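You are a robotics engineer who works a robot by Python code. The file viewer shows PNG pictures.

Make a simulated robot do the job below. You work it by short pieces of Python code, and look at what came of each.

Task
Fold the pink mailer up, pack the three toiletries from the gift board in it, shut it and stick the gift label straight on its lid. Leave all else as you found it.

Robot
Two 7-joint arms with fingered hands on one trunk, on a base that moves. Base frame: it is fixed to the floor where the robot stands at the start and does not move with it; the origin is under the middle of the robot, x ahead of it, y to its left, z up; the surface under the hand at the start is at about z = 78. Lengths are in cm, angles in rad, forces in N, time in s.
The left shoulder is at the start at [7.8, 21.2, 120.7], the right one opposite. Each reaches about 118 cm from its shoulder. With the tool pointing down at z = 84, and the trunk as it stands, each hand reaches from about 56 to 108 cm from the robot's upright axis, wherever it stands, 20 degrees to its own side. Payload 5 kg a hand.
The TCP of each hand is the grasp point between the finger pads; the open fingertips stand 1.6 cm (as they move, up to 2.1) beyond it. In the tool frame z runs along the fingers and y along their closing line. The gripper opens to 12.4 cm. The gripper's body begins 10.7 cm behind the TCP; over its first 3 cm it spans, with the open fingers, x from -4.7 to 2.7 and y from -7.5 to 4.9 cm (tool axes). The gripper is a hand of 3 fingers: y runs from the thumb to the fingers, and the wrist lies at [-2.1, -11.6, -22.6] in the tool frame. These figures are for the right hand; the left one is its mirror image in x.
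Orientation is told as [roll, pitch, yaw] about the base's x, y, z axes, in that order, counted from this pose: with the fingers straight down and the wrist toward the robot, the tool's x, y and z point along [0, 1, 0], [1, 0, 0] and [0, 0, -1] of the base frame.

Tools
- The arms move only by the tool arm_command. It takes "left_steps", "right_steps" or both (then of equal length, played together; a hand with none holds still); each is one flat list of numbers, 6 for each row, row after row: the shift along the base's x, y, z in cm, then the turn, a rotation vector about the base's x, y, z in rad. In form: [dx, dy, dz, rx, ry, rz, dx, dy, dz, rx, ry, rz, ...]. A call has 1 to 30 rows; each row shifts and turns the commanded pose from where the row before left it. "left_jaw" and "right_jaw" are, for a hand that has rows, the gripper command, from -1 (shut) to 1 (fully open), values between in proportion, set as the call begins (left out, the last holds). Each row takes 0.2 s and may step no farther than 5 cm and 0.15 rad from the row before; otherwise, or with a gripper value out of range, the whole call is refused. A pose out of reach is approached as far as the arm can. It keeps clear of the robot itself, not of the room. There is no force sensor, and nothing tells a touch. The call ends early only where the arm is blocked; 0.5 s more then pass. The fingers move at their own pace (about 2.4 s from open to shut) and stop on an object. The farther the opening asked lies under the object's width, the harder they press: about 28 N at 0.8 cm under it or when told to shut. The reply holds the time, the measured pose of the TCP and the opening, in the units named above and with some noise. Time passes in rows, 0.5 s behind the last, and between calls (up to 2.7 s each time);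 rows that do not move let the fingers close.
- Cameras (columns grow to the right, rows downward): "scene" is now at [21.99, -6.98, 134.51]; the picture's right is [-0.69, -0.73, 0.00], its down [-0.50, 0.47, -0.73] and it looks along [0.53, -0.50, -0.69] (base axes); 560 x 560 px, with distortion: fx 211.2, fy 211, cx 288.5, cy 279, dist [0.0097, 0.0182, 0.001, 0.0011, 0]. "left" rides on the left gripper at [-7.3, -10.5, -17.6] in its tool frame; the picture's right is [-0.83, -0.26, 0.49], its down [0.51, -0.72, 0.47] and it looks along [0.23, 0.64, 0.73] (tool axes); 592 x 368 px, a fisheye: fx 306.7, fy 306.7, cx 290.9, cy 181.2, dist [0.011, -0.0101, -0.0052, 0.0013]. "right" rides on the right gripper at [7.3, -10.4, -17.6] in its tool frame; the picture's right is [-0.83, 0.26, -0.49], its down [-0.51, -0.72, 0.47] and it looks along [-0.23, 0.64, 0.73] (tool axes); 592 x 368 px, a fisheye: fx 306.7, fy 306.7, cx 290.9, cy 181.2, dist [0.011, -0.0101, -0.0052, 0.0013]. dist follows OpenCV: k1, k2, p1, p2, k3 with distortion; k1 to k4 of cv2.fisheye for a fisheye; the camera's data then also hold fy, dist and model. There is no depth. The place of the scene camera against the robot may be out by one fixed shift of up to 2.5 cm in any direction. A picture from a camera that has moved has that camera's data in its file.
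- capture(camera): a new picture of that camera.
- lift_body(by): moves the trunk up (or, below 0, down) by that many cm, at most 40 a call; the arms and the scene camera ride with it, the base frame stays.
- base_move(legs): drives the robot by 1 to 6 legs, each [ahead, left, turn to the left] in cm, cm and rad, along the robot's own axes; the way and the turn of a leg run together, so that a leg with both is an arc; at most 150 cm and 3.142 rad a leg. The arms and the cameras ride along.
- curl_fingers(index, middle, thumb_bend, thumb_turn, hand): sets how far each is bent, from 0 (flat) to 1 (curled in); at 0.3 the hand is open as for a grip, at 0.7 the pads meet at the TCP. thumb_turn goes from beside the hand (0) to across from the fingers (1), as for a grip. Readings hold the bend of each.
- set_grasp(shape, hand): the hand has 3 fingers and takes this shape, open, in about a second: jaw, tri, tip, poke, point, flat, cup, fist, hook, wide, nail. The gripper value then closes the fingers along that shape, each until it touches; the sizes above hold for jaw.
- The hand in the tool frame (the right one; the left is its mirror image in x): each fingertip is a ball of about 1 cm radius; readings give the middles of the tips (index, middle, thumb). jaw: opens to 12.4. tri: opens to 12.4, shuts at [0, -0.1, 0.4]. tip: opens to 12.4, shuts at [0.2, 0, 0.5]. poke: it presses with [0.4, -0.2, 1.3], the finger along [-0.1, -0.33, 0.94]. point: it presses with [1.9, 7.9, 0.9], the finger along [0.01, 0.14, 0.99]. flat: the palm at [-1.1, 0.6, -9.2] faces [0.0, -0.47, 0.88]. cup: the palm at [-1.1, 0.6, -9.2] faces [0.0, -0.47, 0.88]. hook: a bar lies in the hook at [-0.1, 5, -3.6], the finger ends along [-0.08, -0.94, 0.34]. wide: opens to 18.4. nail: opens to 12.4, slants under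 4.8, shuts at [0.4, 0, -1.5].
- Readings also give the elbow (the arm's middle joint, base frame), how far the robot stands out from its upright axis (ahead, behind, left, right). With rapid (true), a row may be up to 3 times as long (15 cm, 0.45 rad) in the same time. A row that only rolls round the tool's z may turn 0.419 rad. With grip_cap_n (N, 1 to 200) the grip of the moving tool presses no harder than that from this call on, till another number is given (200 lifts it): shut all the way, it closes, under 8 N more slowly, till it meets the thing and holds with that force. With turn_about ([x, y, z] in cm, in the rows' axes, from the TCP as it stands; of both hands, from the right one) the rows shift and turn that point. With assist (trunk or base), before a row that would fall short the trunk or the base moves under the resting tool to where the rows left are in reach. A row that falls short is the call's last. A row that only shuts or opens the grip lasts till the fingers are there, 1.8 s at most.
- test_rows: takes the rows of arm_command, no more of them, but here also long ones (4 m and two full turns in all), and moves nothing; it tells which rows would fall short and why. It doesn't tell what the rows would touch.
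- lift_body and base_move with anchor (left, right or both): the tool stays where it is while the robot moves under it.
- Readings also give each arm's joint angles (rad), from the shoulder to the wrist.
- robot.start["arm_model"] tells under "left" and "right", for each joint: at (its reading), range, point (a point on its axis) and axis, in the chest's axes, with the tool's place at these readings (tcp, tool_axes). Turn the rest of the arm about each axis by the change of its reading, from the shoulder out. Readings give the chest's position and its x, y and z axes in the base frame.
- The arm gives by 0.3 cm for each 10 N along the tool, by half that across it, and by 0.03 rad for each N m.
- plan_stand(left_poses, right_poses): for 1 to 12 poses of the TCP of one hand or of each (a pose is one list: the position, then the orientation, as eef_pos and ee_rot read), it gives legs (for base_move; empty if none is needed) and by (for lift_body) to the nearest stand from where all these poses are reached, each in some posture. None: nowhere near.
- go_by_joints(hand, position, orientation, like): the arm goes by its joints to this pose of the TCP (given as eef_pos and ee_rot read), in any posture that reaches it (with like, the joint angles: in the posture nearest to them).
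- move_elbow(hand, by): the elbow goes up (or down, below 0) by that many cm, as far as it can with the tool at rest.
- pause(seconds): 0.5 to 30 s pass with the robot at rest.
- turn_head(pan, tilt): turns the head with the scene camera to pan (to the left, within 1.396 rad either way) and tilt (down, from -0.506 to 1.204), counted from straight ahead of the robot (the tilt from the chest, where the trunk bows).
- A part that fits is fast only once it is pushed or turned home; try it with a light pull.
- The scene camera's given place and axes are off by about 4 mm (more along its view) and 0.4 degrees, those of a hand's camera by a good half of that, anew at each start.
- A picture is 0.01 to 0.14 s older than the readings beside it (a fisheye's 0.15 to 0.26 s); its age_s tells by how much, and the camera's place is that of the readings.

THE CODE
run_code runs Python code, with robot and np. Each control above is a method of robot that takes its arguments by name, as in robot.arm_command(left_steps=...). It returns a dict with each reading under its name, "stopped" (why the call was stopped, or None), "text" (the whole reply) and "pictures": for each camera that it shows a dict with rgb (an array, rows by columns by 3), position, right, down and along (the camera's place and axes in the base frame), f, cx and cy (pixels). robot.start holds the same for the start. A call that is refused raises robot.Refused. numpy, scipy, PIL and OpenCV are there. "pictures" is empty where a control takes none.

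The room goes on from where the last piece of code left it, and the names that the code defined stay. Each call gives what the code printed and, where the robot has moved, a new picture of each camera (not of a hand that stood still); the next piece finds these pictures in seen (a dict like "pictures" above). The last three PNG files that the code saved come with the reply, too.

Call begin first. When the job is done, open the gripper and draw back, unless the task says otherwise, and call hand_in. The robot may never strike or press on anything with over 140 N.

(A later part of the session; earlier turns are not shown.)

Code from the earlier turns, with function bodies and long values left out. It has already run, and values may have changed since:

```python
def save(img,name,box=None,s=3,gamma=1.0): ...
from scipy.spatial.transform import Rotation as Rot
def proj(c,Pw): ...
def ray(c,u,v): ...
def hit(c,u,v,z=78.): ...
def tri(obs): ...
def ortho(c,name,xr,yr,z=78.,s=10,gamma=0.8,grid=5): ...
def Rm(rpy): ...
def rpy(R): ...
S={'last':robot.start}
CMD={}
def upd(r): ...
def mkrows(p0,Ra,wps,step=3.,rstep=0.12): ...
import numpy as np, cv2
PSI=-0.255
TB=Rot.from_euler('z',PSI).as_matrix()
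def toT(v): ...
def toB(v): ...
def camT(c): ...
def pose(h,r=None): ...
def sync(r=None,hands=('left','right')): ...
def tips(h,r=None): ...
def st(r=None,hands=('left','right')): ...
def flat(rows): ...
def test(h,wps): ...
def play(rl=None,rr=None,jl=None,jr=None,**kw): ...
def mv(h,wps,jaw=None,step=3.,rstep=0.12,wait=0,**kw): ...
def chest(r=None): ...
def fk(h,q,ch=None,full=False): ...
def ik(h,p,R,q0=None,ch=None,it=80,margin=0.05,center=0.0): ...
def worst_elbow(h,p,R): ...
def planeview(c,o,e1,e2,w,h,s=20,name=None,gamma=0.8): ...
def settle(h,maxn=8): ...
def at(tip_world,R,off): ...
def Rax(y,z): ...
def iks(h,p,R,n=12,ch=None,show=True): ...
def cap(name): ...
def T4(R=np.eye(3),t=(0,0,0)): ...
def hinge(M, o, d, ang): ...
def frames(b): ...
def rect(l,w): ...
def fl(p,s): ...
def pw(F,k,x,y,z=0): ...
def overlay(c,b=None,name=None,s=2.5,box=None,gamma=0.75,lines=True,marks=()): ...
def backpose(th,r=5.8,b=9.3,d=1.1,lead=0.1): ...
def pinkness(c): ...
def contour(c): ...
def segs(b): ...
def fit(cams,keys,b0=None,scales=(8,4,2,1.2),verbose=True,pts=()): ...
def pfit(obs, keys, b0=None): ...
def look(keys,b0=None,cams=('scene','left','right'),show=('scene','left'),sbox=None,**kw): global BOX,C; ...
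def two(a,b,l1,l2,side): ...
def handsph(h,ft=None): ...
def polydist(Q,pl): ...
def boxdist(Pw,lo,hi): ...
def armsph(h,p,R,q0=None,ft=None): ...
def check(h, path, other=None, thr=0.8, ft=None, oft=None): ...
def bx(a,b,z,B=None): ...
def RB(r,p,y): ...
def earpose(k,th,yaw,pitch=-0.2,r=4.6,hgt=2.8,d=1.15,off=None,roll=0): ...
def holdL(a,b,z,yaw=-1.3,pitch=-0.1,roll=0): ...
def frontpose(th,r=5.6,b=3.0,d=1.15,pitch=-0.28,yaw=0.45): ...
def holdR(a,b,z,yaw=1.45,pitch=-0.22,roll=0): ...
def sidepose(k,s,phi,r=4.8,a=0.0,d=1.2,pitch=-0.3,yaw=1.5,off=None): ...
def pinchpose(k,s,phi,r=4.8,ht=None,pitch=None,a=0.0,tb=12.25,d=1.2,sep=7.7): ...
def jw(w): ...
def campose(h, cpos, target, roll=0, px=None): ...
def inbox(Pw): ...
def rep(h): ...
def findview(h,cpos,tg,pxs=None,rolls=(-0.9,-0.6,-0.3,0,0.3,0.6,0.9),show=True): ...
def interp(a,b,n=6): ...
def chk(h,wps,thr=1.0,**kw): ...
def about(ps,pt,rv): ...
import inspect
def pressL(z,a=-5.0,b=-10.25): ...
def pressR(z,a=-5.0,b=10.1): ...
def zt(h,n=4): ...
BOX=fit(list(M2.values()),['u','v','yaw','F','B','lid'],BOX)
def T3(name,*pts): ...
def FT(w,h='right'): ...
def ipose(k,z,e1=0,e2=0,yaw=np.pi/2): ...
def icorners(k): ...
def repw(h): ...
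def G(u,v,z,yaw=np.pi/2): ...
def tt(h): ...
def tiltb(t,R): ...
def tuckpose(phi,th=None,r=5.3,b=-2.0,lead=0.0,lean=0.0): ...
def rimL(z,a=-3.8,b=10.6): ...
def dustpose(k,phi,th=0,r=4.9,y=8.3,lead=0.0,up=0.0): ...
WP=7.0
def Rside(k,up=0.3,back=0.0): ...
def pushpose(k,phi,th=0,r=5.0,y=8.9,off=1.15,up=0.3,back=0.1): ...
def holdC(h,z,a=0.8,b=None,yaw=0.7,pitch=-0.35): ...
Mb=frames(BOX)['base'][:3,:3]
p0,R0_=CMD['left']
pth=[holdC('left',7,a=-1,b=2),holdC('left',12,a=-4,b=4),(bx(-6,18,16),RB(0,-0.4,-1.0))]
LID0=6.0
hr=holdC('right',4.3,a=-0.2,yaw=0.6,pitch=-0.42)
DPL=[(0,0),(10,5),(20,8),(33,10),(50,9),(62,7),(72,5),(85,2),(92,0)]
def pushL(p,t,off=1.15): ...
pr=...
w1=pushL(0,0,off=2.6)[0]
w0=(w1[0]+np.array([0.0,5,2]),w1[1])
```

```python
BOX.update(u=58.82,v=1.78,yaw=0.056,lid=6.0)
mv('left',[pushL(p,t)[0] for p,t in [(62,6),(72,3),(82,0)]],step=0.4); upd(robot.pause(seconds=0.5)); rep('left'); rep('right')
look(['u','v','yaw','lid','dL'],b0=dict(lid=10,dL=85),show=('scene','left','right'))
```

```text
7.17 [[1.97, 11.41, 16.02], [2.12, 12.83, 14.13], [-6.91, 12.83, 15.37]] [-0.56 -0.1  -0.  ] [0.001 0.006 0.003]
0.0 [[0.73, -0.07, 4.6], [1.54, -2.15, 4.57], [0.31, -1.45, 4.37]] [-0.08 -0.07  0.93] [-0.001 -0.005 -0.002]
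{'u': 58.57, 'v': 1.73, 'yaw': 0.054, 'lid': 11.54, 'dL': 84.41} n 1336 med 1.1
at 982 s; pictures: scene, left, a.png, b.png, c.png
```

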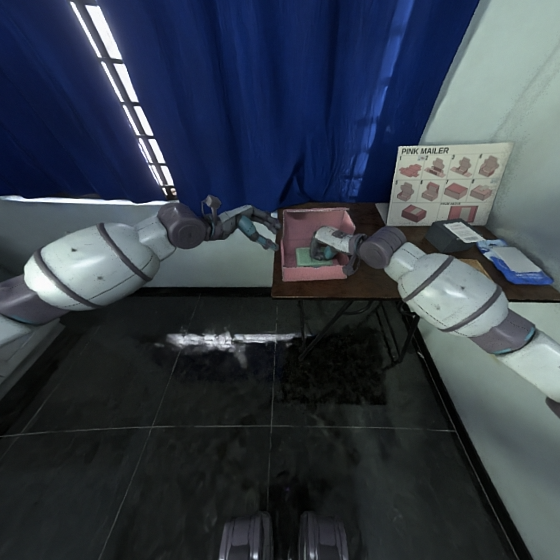

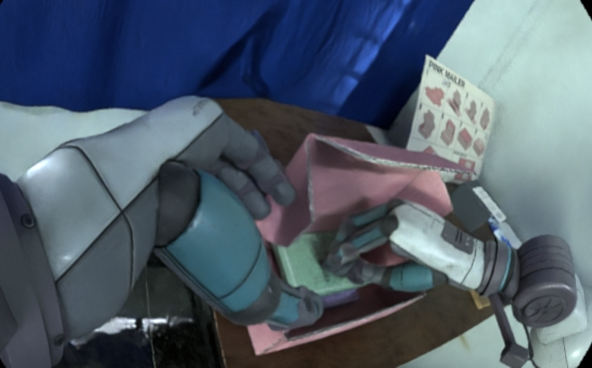

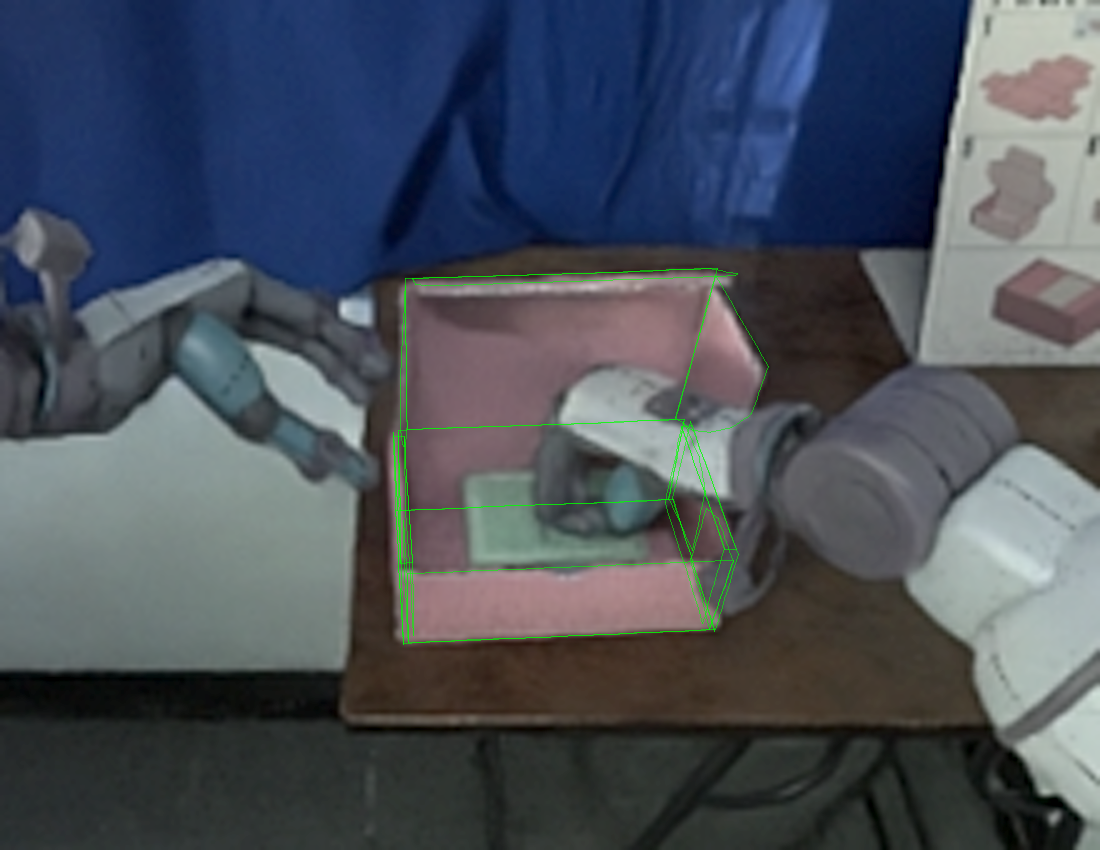

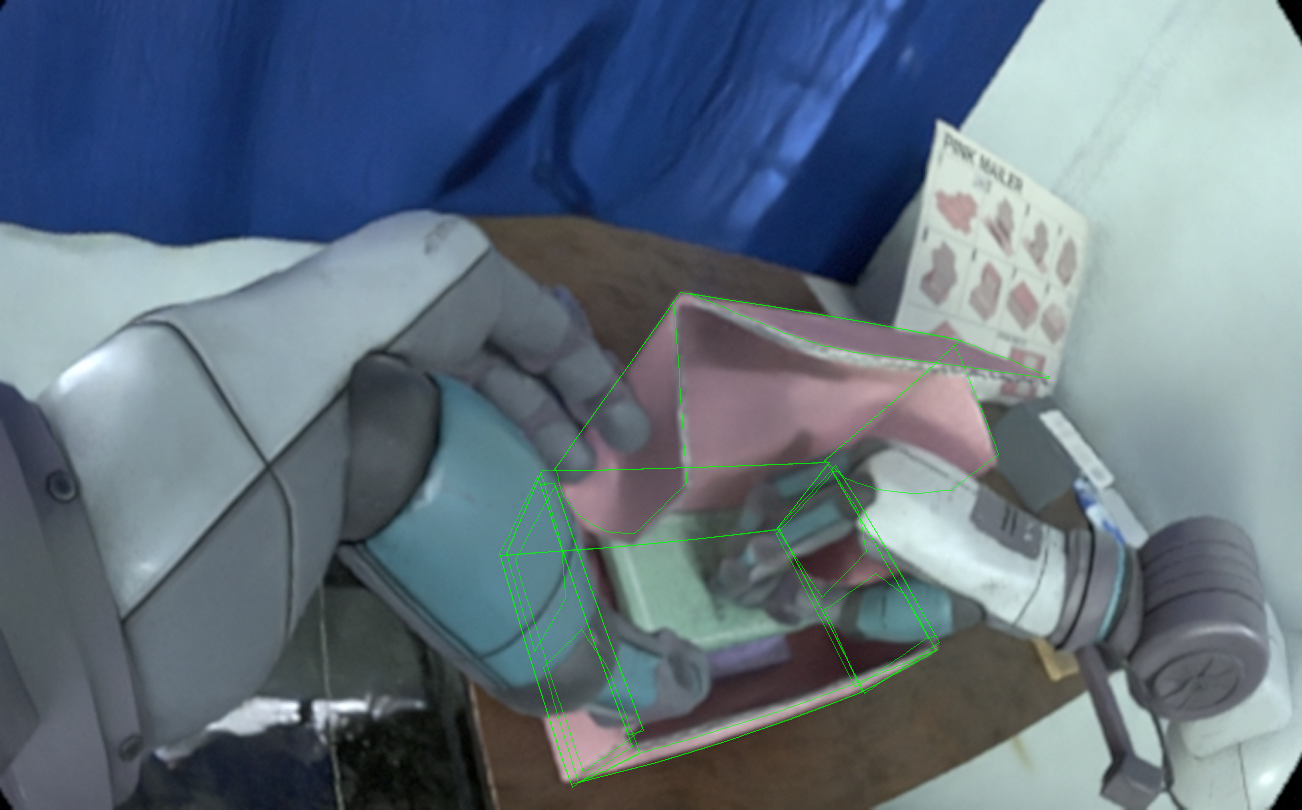

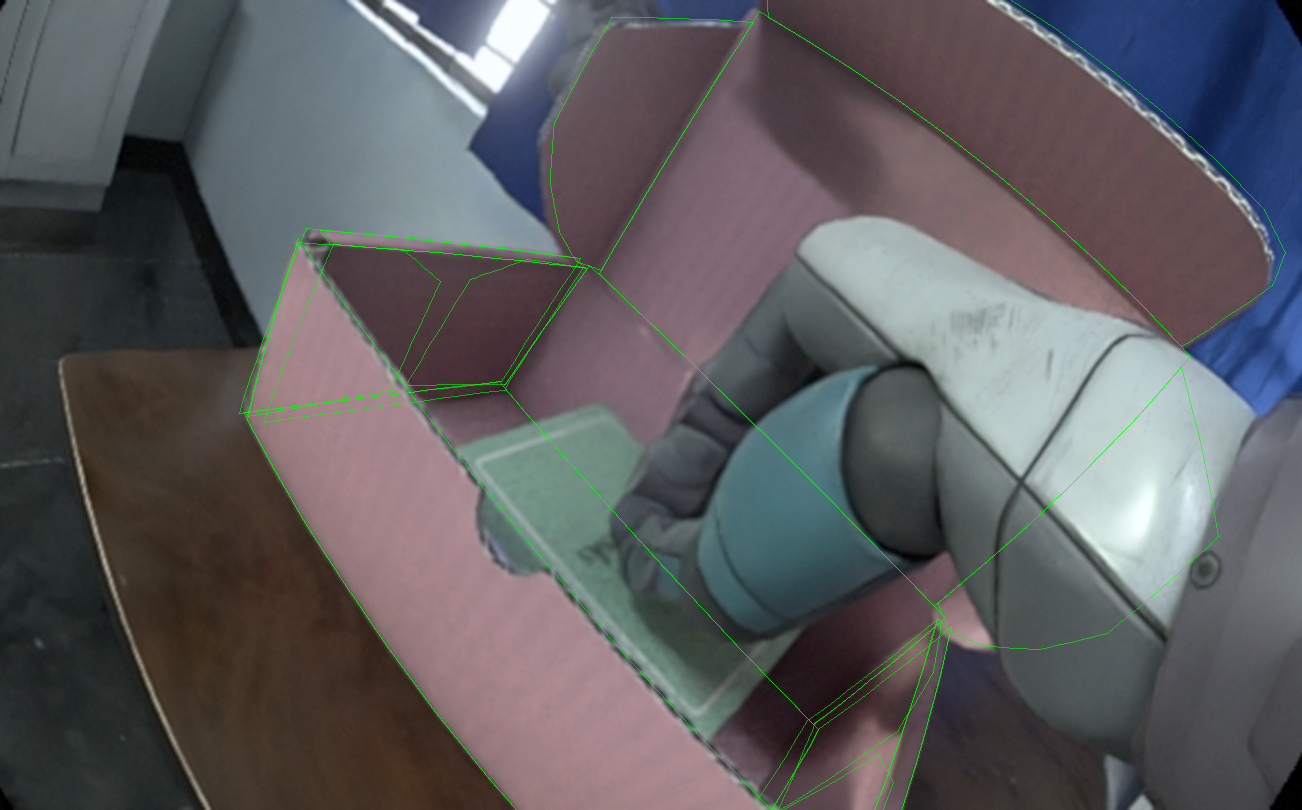

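```python
rep('left'); rep('right')
BOX.update(u=58.82,v=1.78,yaw=0.056,lid=6.0)
mv('left',[pushL(90,0)[0]],step=0.3); upd(robot.pause(seconds=0.5)); rep('left')
look(['u','v','yaw','lid','dL'],b0=dict(lid=10,dL=94),show=('left',))
BOX.update(u=58.75,v=1.78,yaw=0.056,lid=10.0,dL=65)
p0,R0_=CMD['left']; Mb=frames(BOX)['base'][:3,:3]
mv('left',[(p0+Mb@np.array([0.6,2,0]),None),(p0+Mb@np.array([1.0,5,0]),None),(p0+Mb@np.array([-3,9,3]),None)],step=0.8)
p0,R0_=CMD['right']
mv('right',[(p0+np.array([0,0,2.0]),None)],step=0.3)
pth=[holdC('right',7,a=-1.5,yaw=0.6,pitch=-0.42),holdC('right',11.5,a=-5.5,b=-3,yaw=0.6,pitch=-0.42),(bx(-8,-17,16),RB(0,-0.42,0.9))]
chk('right',pth,thr=2.0)
```

```text
7.17 [[2.2, 11.45, 16.02], [2.35, 12.87, 14.13], [-6.68, 12.85, 15.37]] [-0.56 -0.1  -0.  ] [0.001 0.006 0.003]
0.0 [[0.98, -0.03, 4.6], [1.8, -2.11, 4.57], [0.57, -1.42, 4.37]] [-0.08 -0.07  0.93] [-0.001 -0.005 -0.002]
7.22 [[1.95, 10.8, 16.07], [2.04, 12.14, 14.23], [-7.0, 12.14, 15.43]] [-0.44 -0.17  0.09] [0.001 0.002 0.004]
{'u': 58.59, 'v': 1.76, 'yaw': 0.054, 'lid': 11.23, 'dL': 96.82} n 1330 med 0.96
  clear: palm/tuck 0.9@8, mid/tuck 0.9@8 | q [ 1.14  1.16 -0.63  1.88  1.81 -0.76 -0.64]
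at 989 s; pictures: scene, right, left, a.png
```

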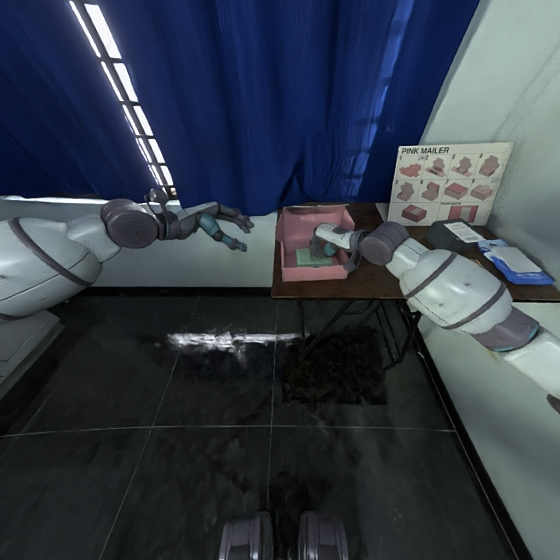

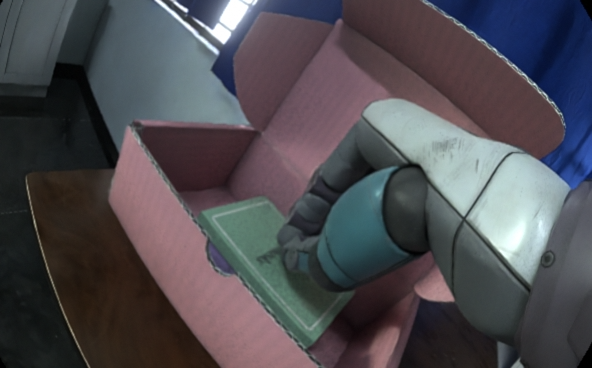

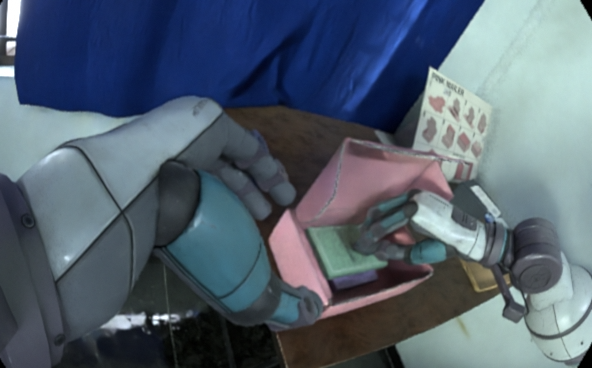

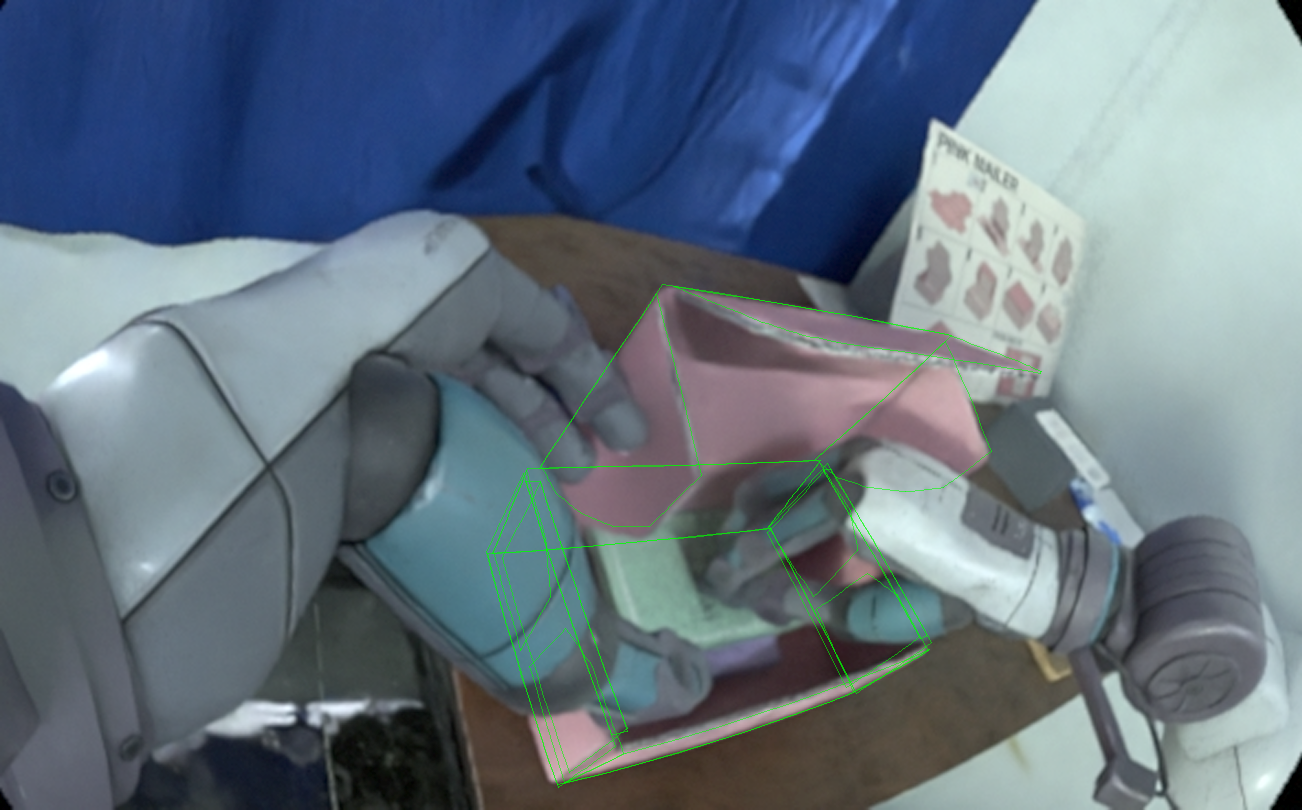

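```python
pth=[holdC('right',7,a=-2.0,yaw=0.6,pitch=-0.5),holdC('right',9.5,a=-4.0,b=-2,yaw=0.6,pitch=-0.55),holdC('right',12,a=-7,b=-3,yaw=0.6,pitch=-0.55),(bx(-8,-17,16),RB(0,-0.42,0.9))]
chk('right',pth,thr=2.0)
mv('right',pth,step=1.5); upd(robot.pause(seconds=0.8))
look(['u','v','yaw','B','lid','tuck','dL','dR'],show=('scene','left','right'))
```

```text
clear: mid/tuck 1.9@9, palm/tuck 2.0@8 | q [ 1.18  1.18 -0.69  1.88  1.84 -0.73 -0.65]
{'u': 58.87, 'v': 1.77, 'yaw': 0.055, 'B': 86.39, 'lid': 7.71, 'tuck': 57.62, 'dL': 63.13, 'dR': 77.89} n 1019 med 0.69
at 994 s; pictures: scene, right, a.png, b.png, c.png
```

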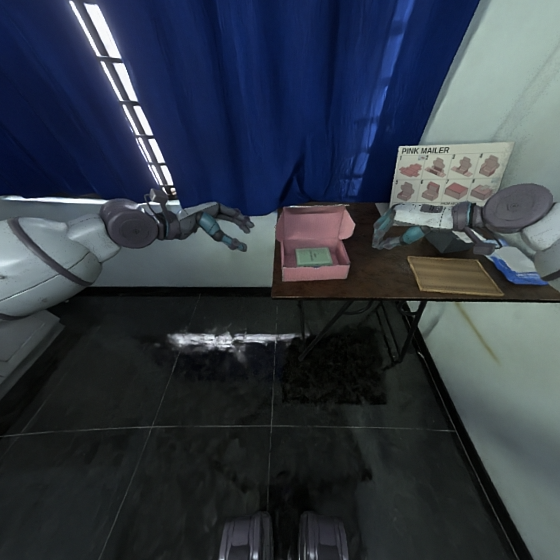

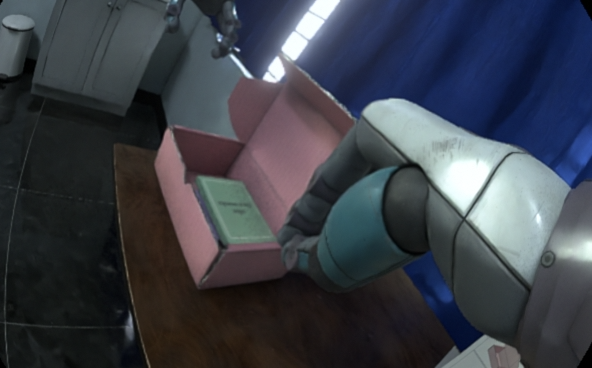

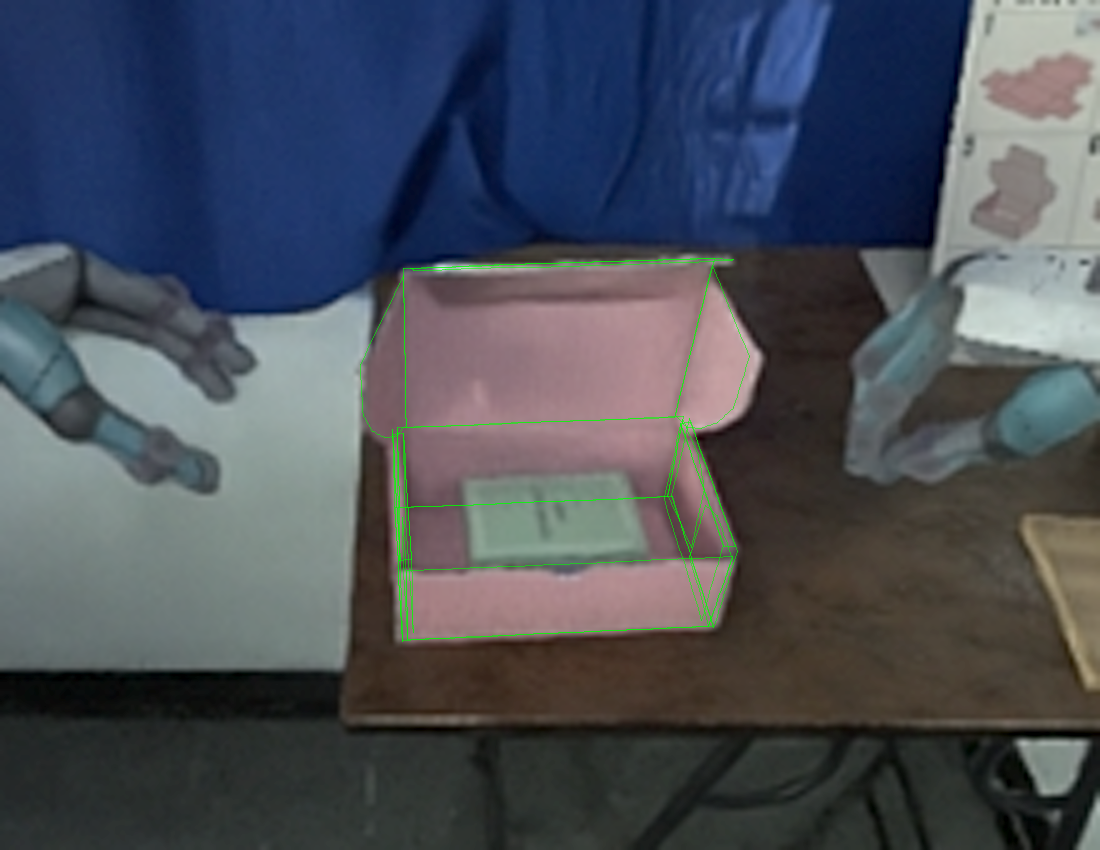

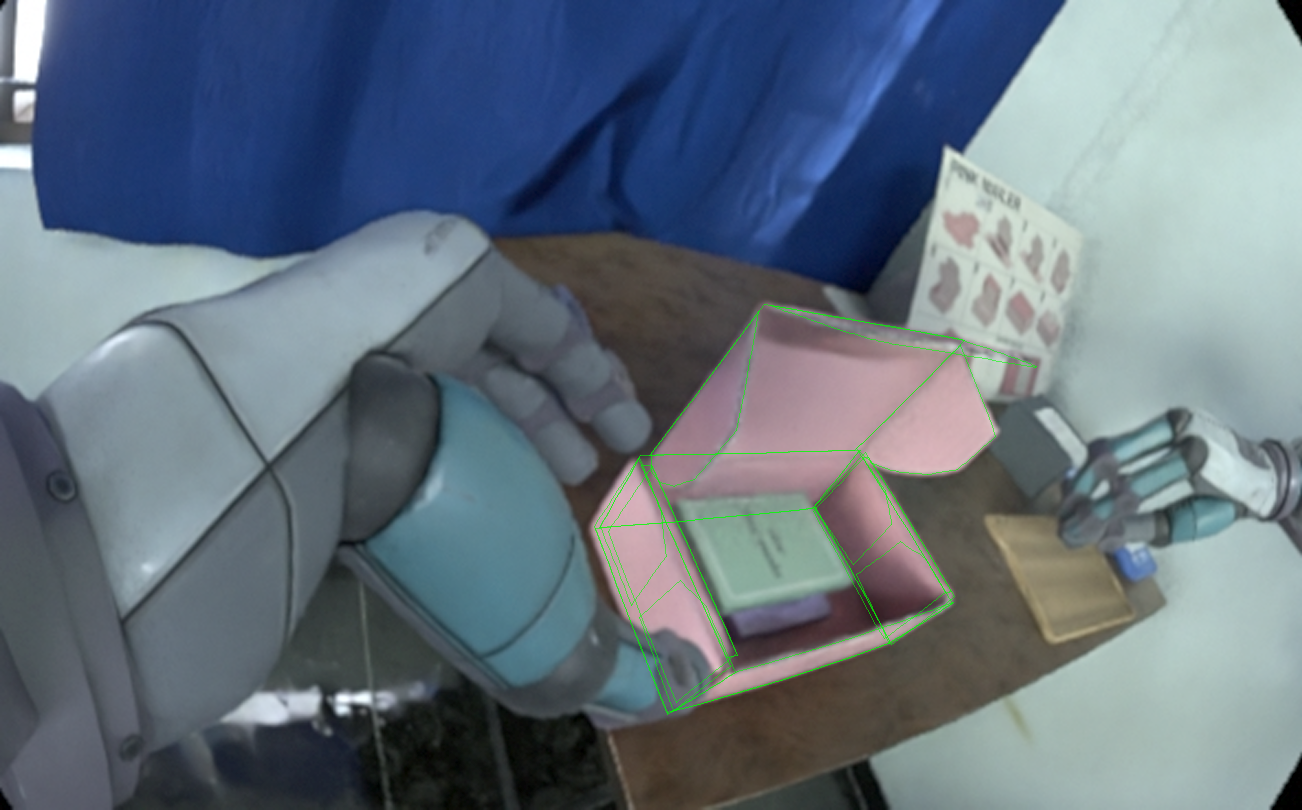

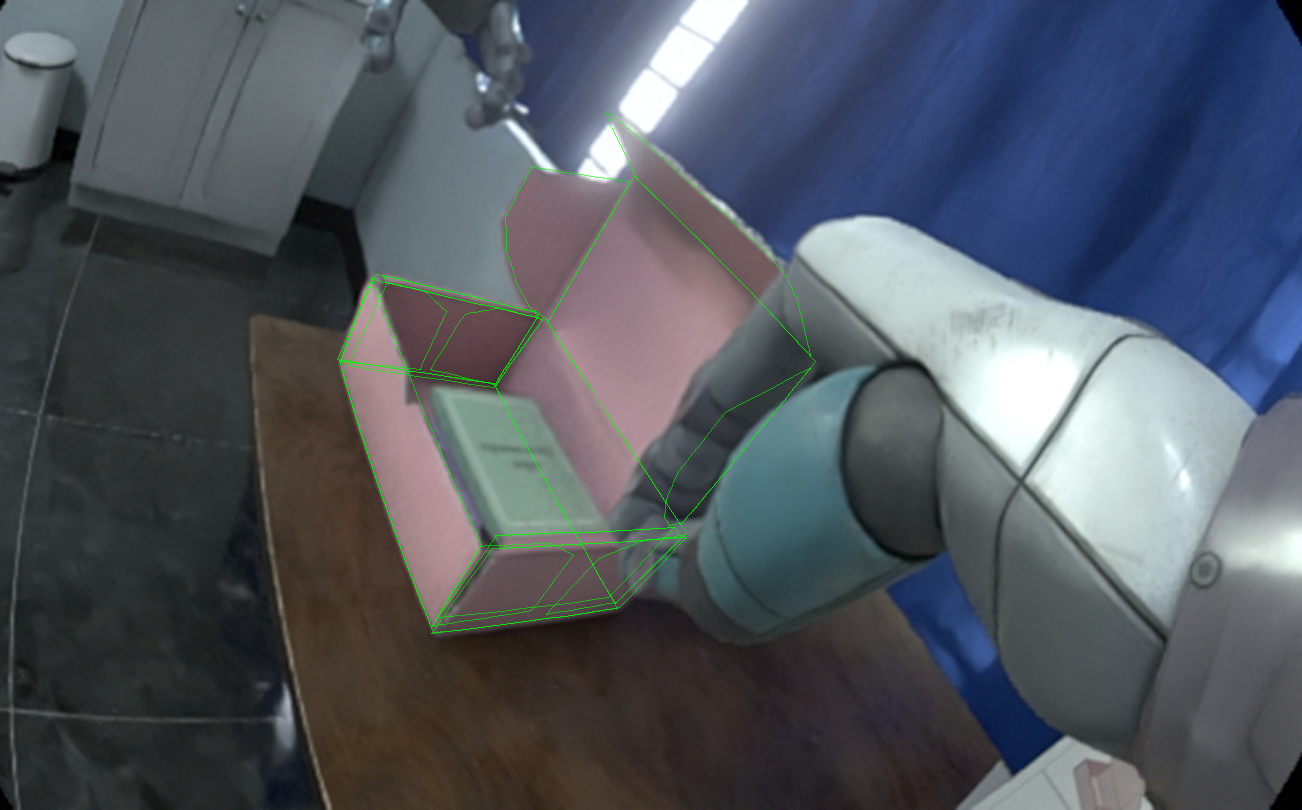

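```python
import dis,io
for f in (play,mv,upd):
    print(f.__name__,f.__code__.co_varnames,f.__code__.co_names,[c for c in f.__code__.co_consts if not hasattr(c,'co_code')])
print(np.round(TB,3),PSI)
print([k for k in S['last'] if 'right' in k])
print(S['last'].get('right_eef_pos'),pose('right')[0])
BOX.update(u=58.82,v=1.78,yaw=0.055,B=86.4,lid=8,tuck=57,dL=63,dR=68)
WC=3.4
def cornerpose(k,lid,phi=96,out=0.0,gap=0.0,x=9.6,d=3.3,up=0.45,B=None,w=WC):
    sg=1 if k=='L' else -1; h='left' if k=='L' else 'right'
    bb=dict(BOX,lid=lid,dL=phi,dR=phi)
    if B is not None: bb['B']=B
    F=frames(bb); M=F['lid'][:3,:3]
    ft=FT(w,h); sep=ft[0,1]-ft[2,1]
    bt=9.75-d*np.tan(np.radians(phi-90))+1.3+out
    Pt=np.array([x,sg*bt,d])
    def mk(beta):
        y=np.array([0,-sg*np.sin(beta),-np.cos(beta)]); z=np.array([0,-sg*np.cos(beta),np.sin(beta)])
        z=z*np.cos(up)-np.array([1.,0,0])*np.sin(up)
        R=np.array([np.cross(y,z),y,z]).T; p=Pt-R@ft[2]
        return p,R,max((p+R@ft[0])[2],(p+R@ft[1])[2])
    lo,hi=0,1.4
    for i in range(30):
        m=(lo+hi)/2
        if mk(m)[2]<-1.25-gap: lo=m
        else: hi=m
    p,R,_=mk(lo)
    return (F['lid'][:3,3]+M@p,M@R),bb,lo
for up in (0.3,0.6):
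  for k,h in (('R','right'),('L','left')):
    q=S['last'][h+'_joint angles']
    for lid in (8,25,42,56):
        w,bb,beta=cornerpose(k,lid,up=up); q,e,er,pts=ik(h,w[0],w[1],q)
        print(up,k,lid,round(beta,2),'wrist',np.round(w[0]+w[1]@np.array([-2.1*(1 if k=='R' else -1),-11.6,-22.6])),worst_elbow(h,*w)[1],np.round(q,2),round(e,2),np.round(pts[3]))
        if lid in (8,56): check(h,[(w,bb)],thr=1.5,ft=FT(WC,h))
```

```text
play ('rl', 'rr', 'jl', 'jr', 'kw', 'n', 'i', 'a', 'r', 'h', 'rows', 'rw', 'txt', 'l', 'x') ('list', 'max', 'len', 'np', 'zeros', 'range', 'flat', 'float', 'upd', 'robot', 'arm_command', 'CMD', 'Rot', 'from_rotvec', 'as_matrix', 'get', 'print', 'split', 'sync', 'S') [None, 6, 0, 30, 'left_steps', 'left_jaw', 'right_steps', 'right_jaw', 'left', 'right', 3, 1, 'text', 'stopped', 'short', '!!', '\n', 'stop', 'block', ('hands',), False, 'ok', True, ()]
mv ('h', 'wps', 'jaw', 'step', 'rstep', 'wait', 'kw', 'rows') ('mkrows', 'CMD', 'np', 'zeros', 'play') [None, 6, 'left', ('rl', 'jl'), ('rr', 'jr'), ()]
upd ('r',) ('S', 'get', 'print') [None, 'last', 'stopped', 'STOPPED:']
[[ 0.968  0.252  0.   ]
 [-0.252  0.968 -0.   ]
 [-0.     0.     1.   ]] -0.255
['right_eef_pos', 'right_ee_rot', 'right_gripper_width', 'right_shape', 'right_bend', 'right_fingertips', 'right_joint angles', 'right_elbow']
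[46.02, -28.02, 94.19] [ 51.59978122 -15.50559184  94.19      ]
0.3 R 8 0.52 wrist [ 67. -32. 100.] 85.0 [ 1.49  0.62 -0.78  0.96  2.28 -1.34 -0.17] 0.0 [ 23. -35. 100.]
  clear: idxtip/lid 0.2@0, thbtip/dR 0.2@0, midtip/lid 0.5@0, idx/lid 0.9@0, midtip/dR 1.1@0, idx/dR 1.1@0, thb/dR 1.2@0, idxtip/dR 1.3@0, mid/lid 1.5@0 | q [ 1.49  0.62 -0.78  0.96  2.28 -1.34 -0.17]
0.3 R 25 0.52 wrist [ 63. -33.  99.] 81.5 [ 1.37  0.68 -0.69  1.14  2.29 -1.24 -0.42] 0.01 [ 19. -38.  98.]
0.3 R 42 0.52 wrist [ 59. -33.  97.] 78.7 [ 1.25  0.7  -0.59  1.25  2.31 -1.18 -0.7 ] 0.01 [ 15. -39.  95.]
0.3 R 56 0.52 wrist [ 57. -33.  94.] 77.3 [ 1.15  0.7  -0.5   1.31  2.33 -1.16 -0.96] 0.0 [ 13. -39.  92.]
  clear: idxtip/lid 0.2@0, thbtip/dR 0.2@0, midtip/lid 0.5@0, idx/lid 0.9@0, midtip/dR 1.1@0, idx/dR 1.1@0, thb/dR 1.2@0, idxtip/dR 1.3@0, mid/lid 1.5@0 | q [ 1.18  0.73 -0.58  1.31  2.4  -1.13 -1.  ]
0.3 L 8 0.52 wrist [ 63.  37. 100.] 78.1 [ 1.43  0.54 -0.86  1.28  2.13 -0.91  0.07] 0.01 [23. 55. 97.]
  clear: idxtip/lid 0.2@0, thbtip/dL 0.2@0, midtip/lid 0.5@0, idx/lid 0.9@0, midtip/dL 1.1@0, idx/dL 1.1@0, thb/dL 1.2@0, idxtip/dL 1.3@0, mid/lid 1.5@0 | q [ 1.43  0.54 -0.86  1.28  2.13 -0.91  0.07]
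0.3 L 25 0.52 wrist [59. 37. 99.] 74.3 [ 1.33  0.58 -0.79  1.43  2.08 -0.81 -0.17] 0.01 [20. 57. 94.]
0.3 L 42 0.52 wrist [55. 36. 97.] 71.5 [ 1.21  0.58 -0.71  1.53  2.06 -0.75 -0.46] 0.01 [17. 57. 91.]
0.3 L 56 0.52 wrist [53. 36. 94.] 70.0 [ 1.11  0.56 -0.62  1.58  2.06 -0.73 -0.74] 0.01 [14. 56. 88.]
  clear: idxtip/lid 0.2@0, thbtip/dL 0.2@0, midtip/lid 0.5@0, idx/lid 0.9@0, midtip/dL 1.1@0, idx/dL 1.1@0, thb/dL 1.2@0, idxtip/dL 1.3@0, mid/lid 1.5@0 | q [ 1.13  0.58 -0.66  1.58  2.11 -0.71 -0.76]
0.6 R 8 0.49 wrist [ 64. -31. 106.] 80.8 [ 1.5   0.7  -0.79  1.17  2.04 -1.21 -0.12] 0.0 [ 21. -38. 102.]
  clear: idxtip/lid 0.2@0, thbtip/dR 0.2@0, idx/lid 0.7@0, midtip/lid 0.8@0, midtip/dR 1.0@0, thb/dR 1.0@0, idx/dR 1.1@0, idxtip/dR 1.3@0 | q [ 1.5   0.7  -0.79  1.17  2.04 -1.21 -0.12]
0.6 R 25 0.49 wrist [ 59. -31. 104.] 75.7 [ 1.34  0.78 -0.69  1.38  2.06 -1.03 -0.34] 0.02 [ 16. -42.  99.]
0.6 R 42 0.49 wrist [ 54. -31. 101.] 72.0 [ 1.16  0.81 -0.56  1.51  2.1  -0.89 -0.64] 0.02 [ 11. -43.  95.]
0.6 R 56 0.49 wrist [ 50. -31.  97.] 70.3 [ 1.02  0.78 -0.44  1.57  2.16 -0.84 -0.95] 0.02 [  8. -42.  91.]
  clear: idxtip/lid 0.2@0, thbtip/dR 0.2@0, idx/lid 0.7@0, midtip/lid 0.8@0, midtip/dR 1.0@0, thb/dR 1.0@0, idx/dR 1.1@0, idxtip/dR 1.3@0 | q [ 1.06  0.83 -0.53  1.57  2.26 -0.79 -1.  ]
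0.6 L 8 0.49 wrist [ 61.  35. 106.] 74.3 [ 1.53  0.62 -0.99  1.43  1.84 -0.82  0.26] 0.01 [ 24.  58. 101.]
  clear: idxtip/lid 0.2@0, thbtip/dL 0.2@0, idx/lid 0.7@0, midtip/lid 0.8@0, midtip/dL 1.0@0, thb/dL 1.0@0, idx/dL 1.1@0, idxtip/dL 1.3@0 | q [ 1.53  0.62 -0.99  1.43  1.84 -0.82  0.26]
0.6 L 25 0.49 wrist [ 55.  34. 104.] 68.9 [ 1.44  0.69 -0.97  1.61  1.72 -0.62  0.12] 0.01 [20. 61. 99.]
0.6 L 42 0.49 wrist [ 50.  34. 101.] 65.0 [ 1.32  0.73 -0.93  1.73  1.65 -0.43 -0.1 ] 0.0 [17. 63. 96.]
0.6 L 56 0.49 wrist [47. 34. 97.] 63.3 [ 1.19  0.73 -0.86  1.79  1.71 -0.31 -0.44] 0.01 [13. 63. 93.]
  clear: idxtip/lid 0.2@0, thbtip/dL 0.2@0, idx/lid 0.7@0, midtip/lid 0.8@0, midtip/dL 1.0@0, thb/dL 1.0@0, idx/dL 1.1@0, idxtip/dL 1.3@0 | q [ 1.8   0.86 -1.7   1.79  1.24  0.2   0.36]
at 994 s; pictures: none, as the robot has not moved
```

```python
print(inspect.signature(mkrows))
def mv2(wl,wr,step=0.6,rstep=0.05,jl=None,jr=None,wait=0,**kw):
    cl=tuple(CMD['left']); cr=tuple(CMD['right']); rl=[];rr=[]
    for a,b in zip(wl,wr):
        a=(np.array(a[0],float),a[1] if a[1] is not None else cl[1]); b=(np.array(b[0],float),b[1] if b[1] is not None else cr[1])
        dl=np.r_[a[0]-cl[0],Rot.from_matrix(a[1]@cl[1].T).as_rotvec()]; dr=np.r_[b[0]-cr[0],Rot.from_matrix(b[1]@cr[1].T).as_rotvec()]
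        n=int(max(1,np.ceil(max(np.linalg.norm(dl[:3])/step,np.linalg.norm(dr[:3])/step,np.linalg.norm(dl[3:])/rstep,np.linalg.norm(dr[3:])/rstep))))
        rl+=[dl/n]*n; rr+=[dr/n]*n; cl,cr=a,b
    rl+=[np.zeros(6)]*wait; rr+=[np.zeros(6)]*wait
    r=play(rl=rl,rr=rr,jl=jl,jr=jr,**kw)
    return np.round([np.linalg.norm(CMD['left'][0]-cl[0]),np.linalg.norm(CMD['right'][0]-cr[0])],3)
UP=0.35
def cp(k,lid,**kw): return cornerpose(k,lid,up=UP,**kw)[0]
pre={k:cp(k,8,out=9,gap=0.7,x=10.5) for k in 'LR'}; near={k:cp(k,8,out=3.2,gap=0.7,x=9.8) for k in 'LR'}
mid={'R':(bx(-4,-24,19),pre['R'][1]),'L':(bx(-2,25,19),pre['L'][1])}
for k,h in (('R','right'),('L','left')): chk(h,[mid[k],pre[k],near[k]],thr=1.5,ft=FT(WC,h))
print(mv2([mid['L']],[mid['R']],step=2,rstep=0.1,jl=jw(WC),jr=jw(WC))); settle('right'); settle('left')
rep('left'); rep('right')
```

```text
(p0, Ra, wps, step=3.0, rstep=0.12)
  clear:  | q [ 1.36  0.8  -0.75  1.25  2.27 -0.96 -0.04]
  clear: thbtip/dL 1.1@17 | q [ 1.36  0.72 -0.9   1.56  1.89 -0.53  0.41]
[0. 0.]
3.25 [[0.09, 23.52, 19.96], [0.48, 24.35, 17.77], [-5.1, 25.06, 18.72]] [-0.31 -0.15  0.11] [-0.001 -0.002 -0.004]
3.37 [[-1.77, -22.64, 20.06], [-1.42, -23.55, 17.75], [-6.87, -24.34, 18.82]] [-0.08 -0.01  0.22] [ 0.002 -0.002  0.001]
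at 1001 s; pictures: scene, right, left
```

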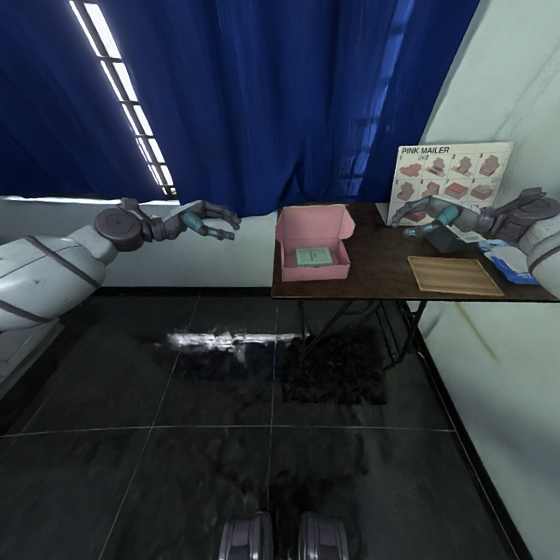

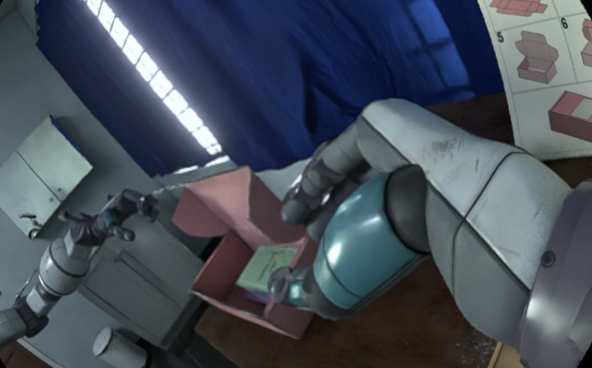

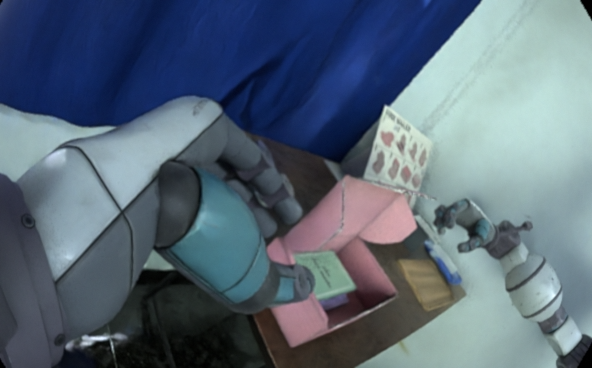

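```python
BIASL=np.array([0.33,0.15,-0.05])
def bl(w): return (w[0]+BIASL,w[1])
mv2([bl(pre['L']),bl(near['L'])],[pre['R'],near['R']],step=1.2,rstep=0.08); upd(robot.pause(seconds=0.6))
def inlid(P):
    F=frames(BOX)['lid']; return np.round((np.array(P)-F[:3,3])@F[:3,:3],2).tolist()
look(['u','v','yaw','lid','dL','dR'],show=('scene','left','right'))
print(inlid(tips('left')),inlid(tips('right')))
```

```text
{'u': 58.66, 'v': 1.73, 'yaw': 0.046, 'lid': 7.53, 'dL': 65.69, 'dR': 67.58} n 1074 med 0.91
[[10.54, 12.43, -1.89], [8.33, 13.26, -2.13], [9.66, 13.92, 3.38]] [[10.6, -12.07, -1.95], [8.28, -12.97, -2.15], [9.72, -13.81, 3.21]]
at 1005 s; pictures: scene, right, left, a.png, b.png, c.png
```

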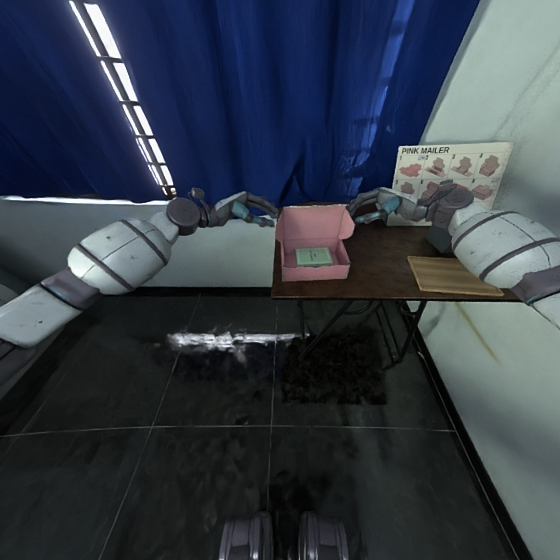

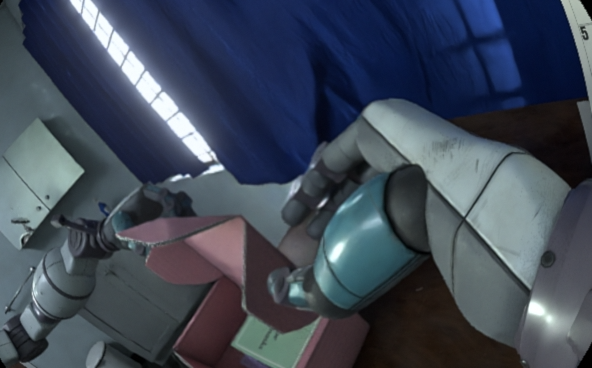

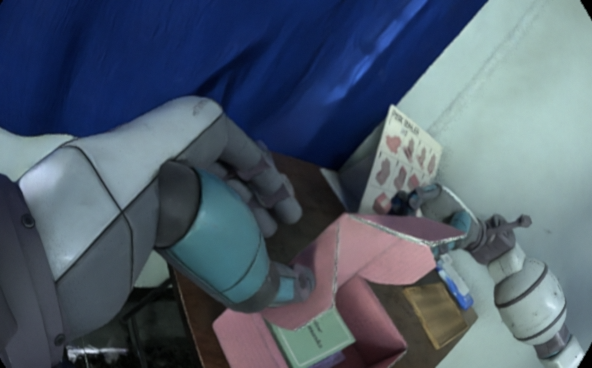

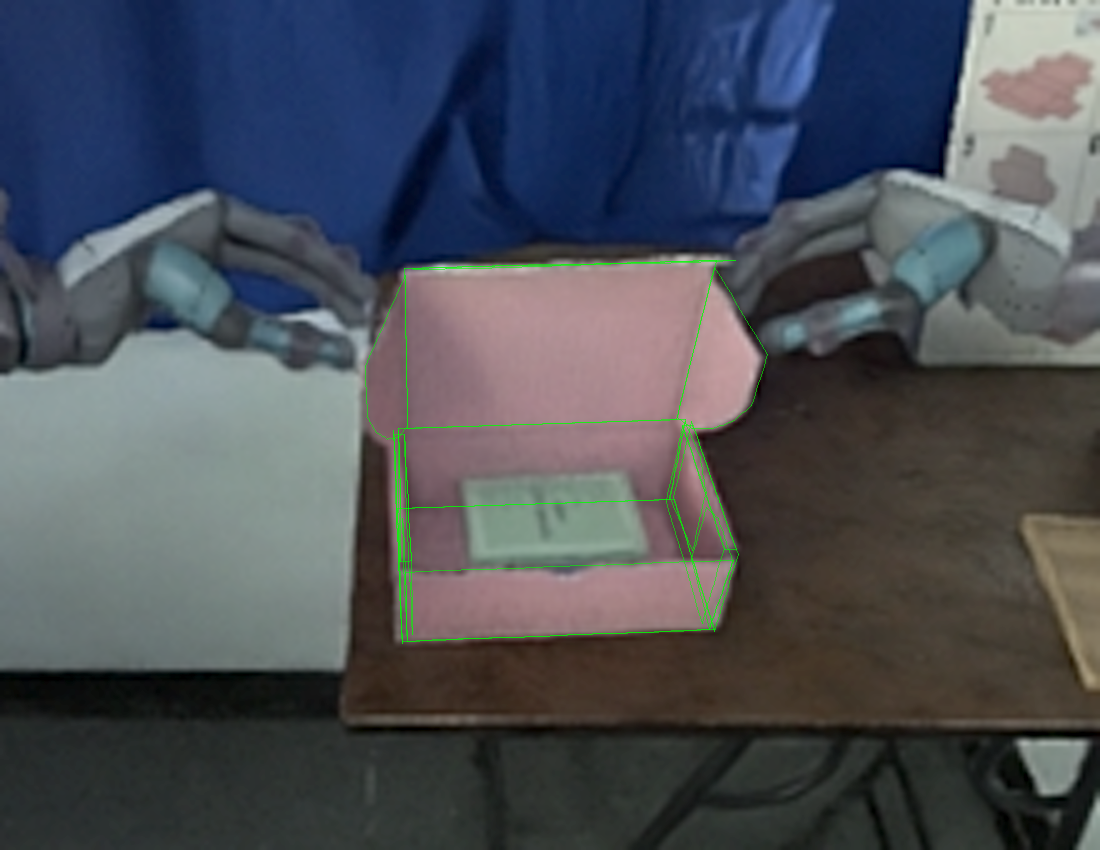

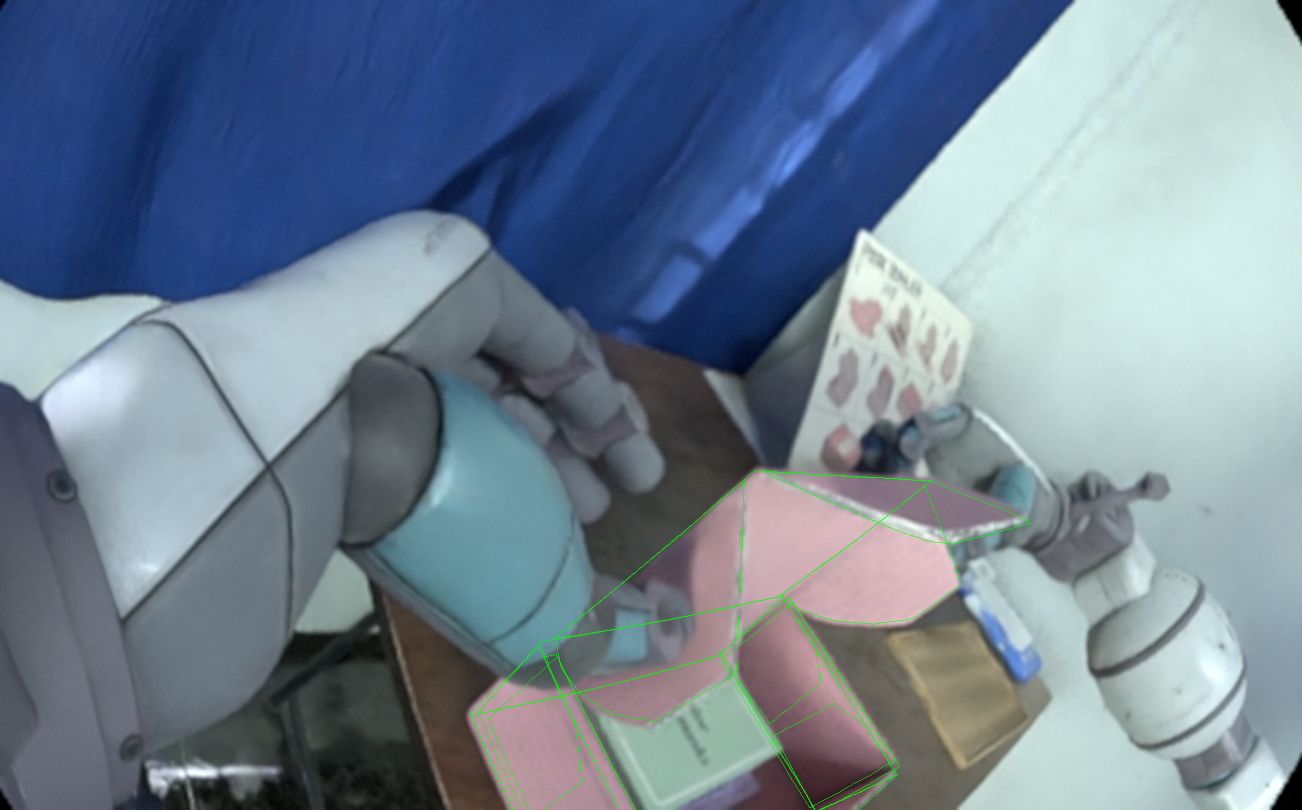

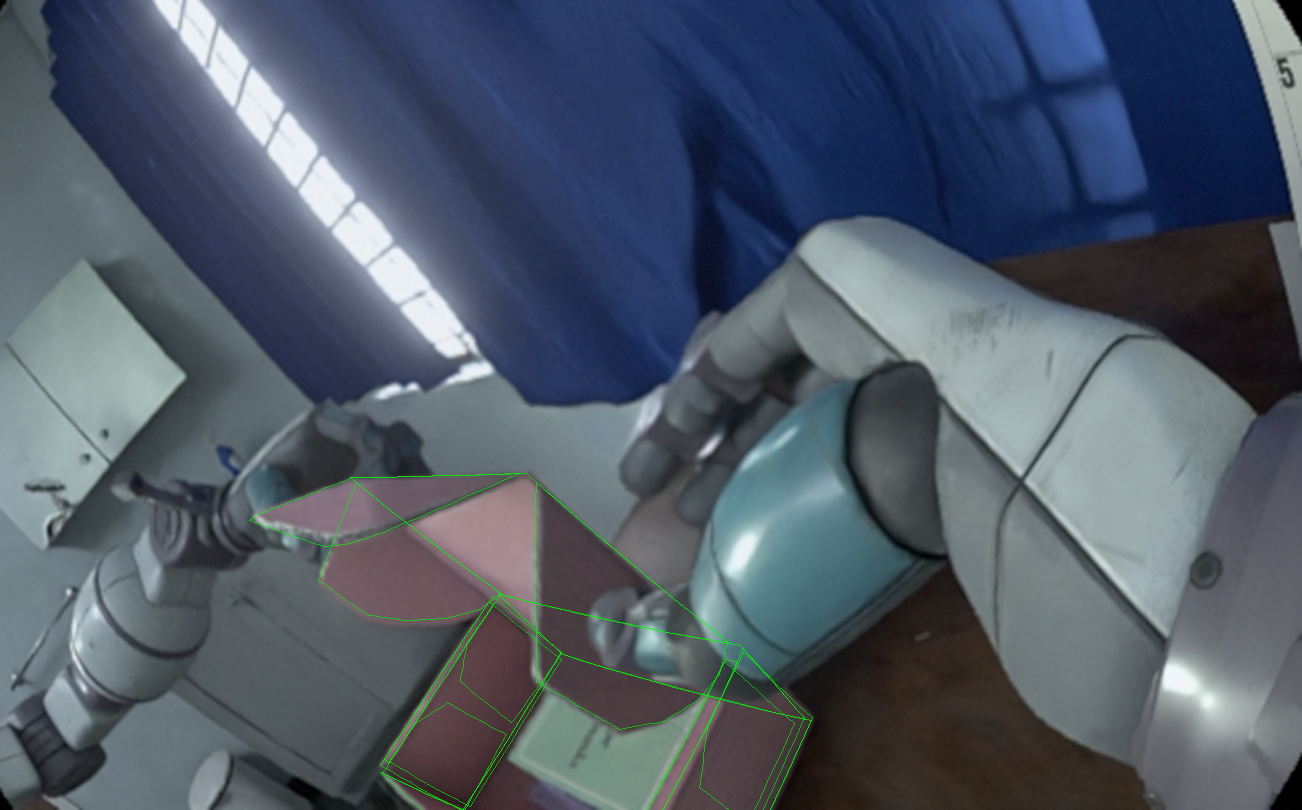

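```python
BOX.update(u=58.72,v=1.75,yaw=0.052,lid=7.7)
B2=dict(BOX)
seq=[dict(out=1.8,gap=0.5,x=9.8),dict(out=0.25,gap=0.25,x=9.6)]
mv2([bl(cp('L',7.7,**s)) for s in seq],[cp('R',7.7,**s) for s in seq],step=0.3,rstep=0.03); upd(robot.pause(seconds=0.6))
rep('left'); rep('right')
look(['u','v','yaw','lid','dL','dR'],b0=dict(dL=92,dR=92),show=('scene','left','right'))
print(inlid(tips('left')),inlid(tips('right')))
```

```text
3.23 [[7.89, 8.24, 17.73], [8.43, 9.01, 15.56], [3.14, 10.87, 16.59]] [-0.36 -0.18  0.06] [ 0.003  0.003 -0.003]
3.38 [[7.74, -8.35, 17.94], [8.28, -9.21, 15.66], [3.06, -11.06, 16.85]] [-0.07 -0.08  0.22] [-0.004 -0.005  0.002]
{'u': 58.53, 'v': 1.69, 'yaw': 0.053, 'lid': 6.44, 'dL': 89.59, 'dR': 83.39} n 1079 med 0.9
[[10.39, 8.29, -1.39], [8.19, 9.06, -1.83], [9.48, 10.92, 3.4]] [[10.61, -8.3, -1.24], [8.3, -9.16, -1.66], [9.75, -11.01, 3.49]]
at 1008 s; pictures: scene, right, left, a.png, b.png, c.png
```

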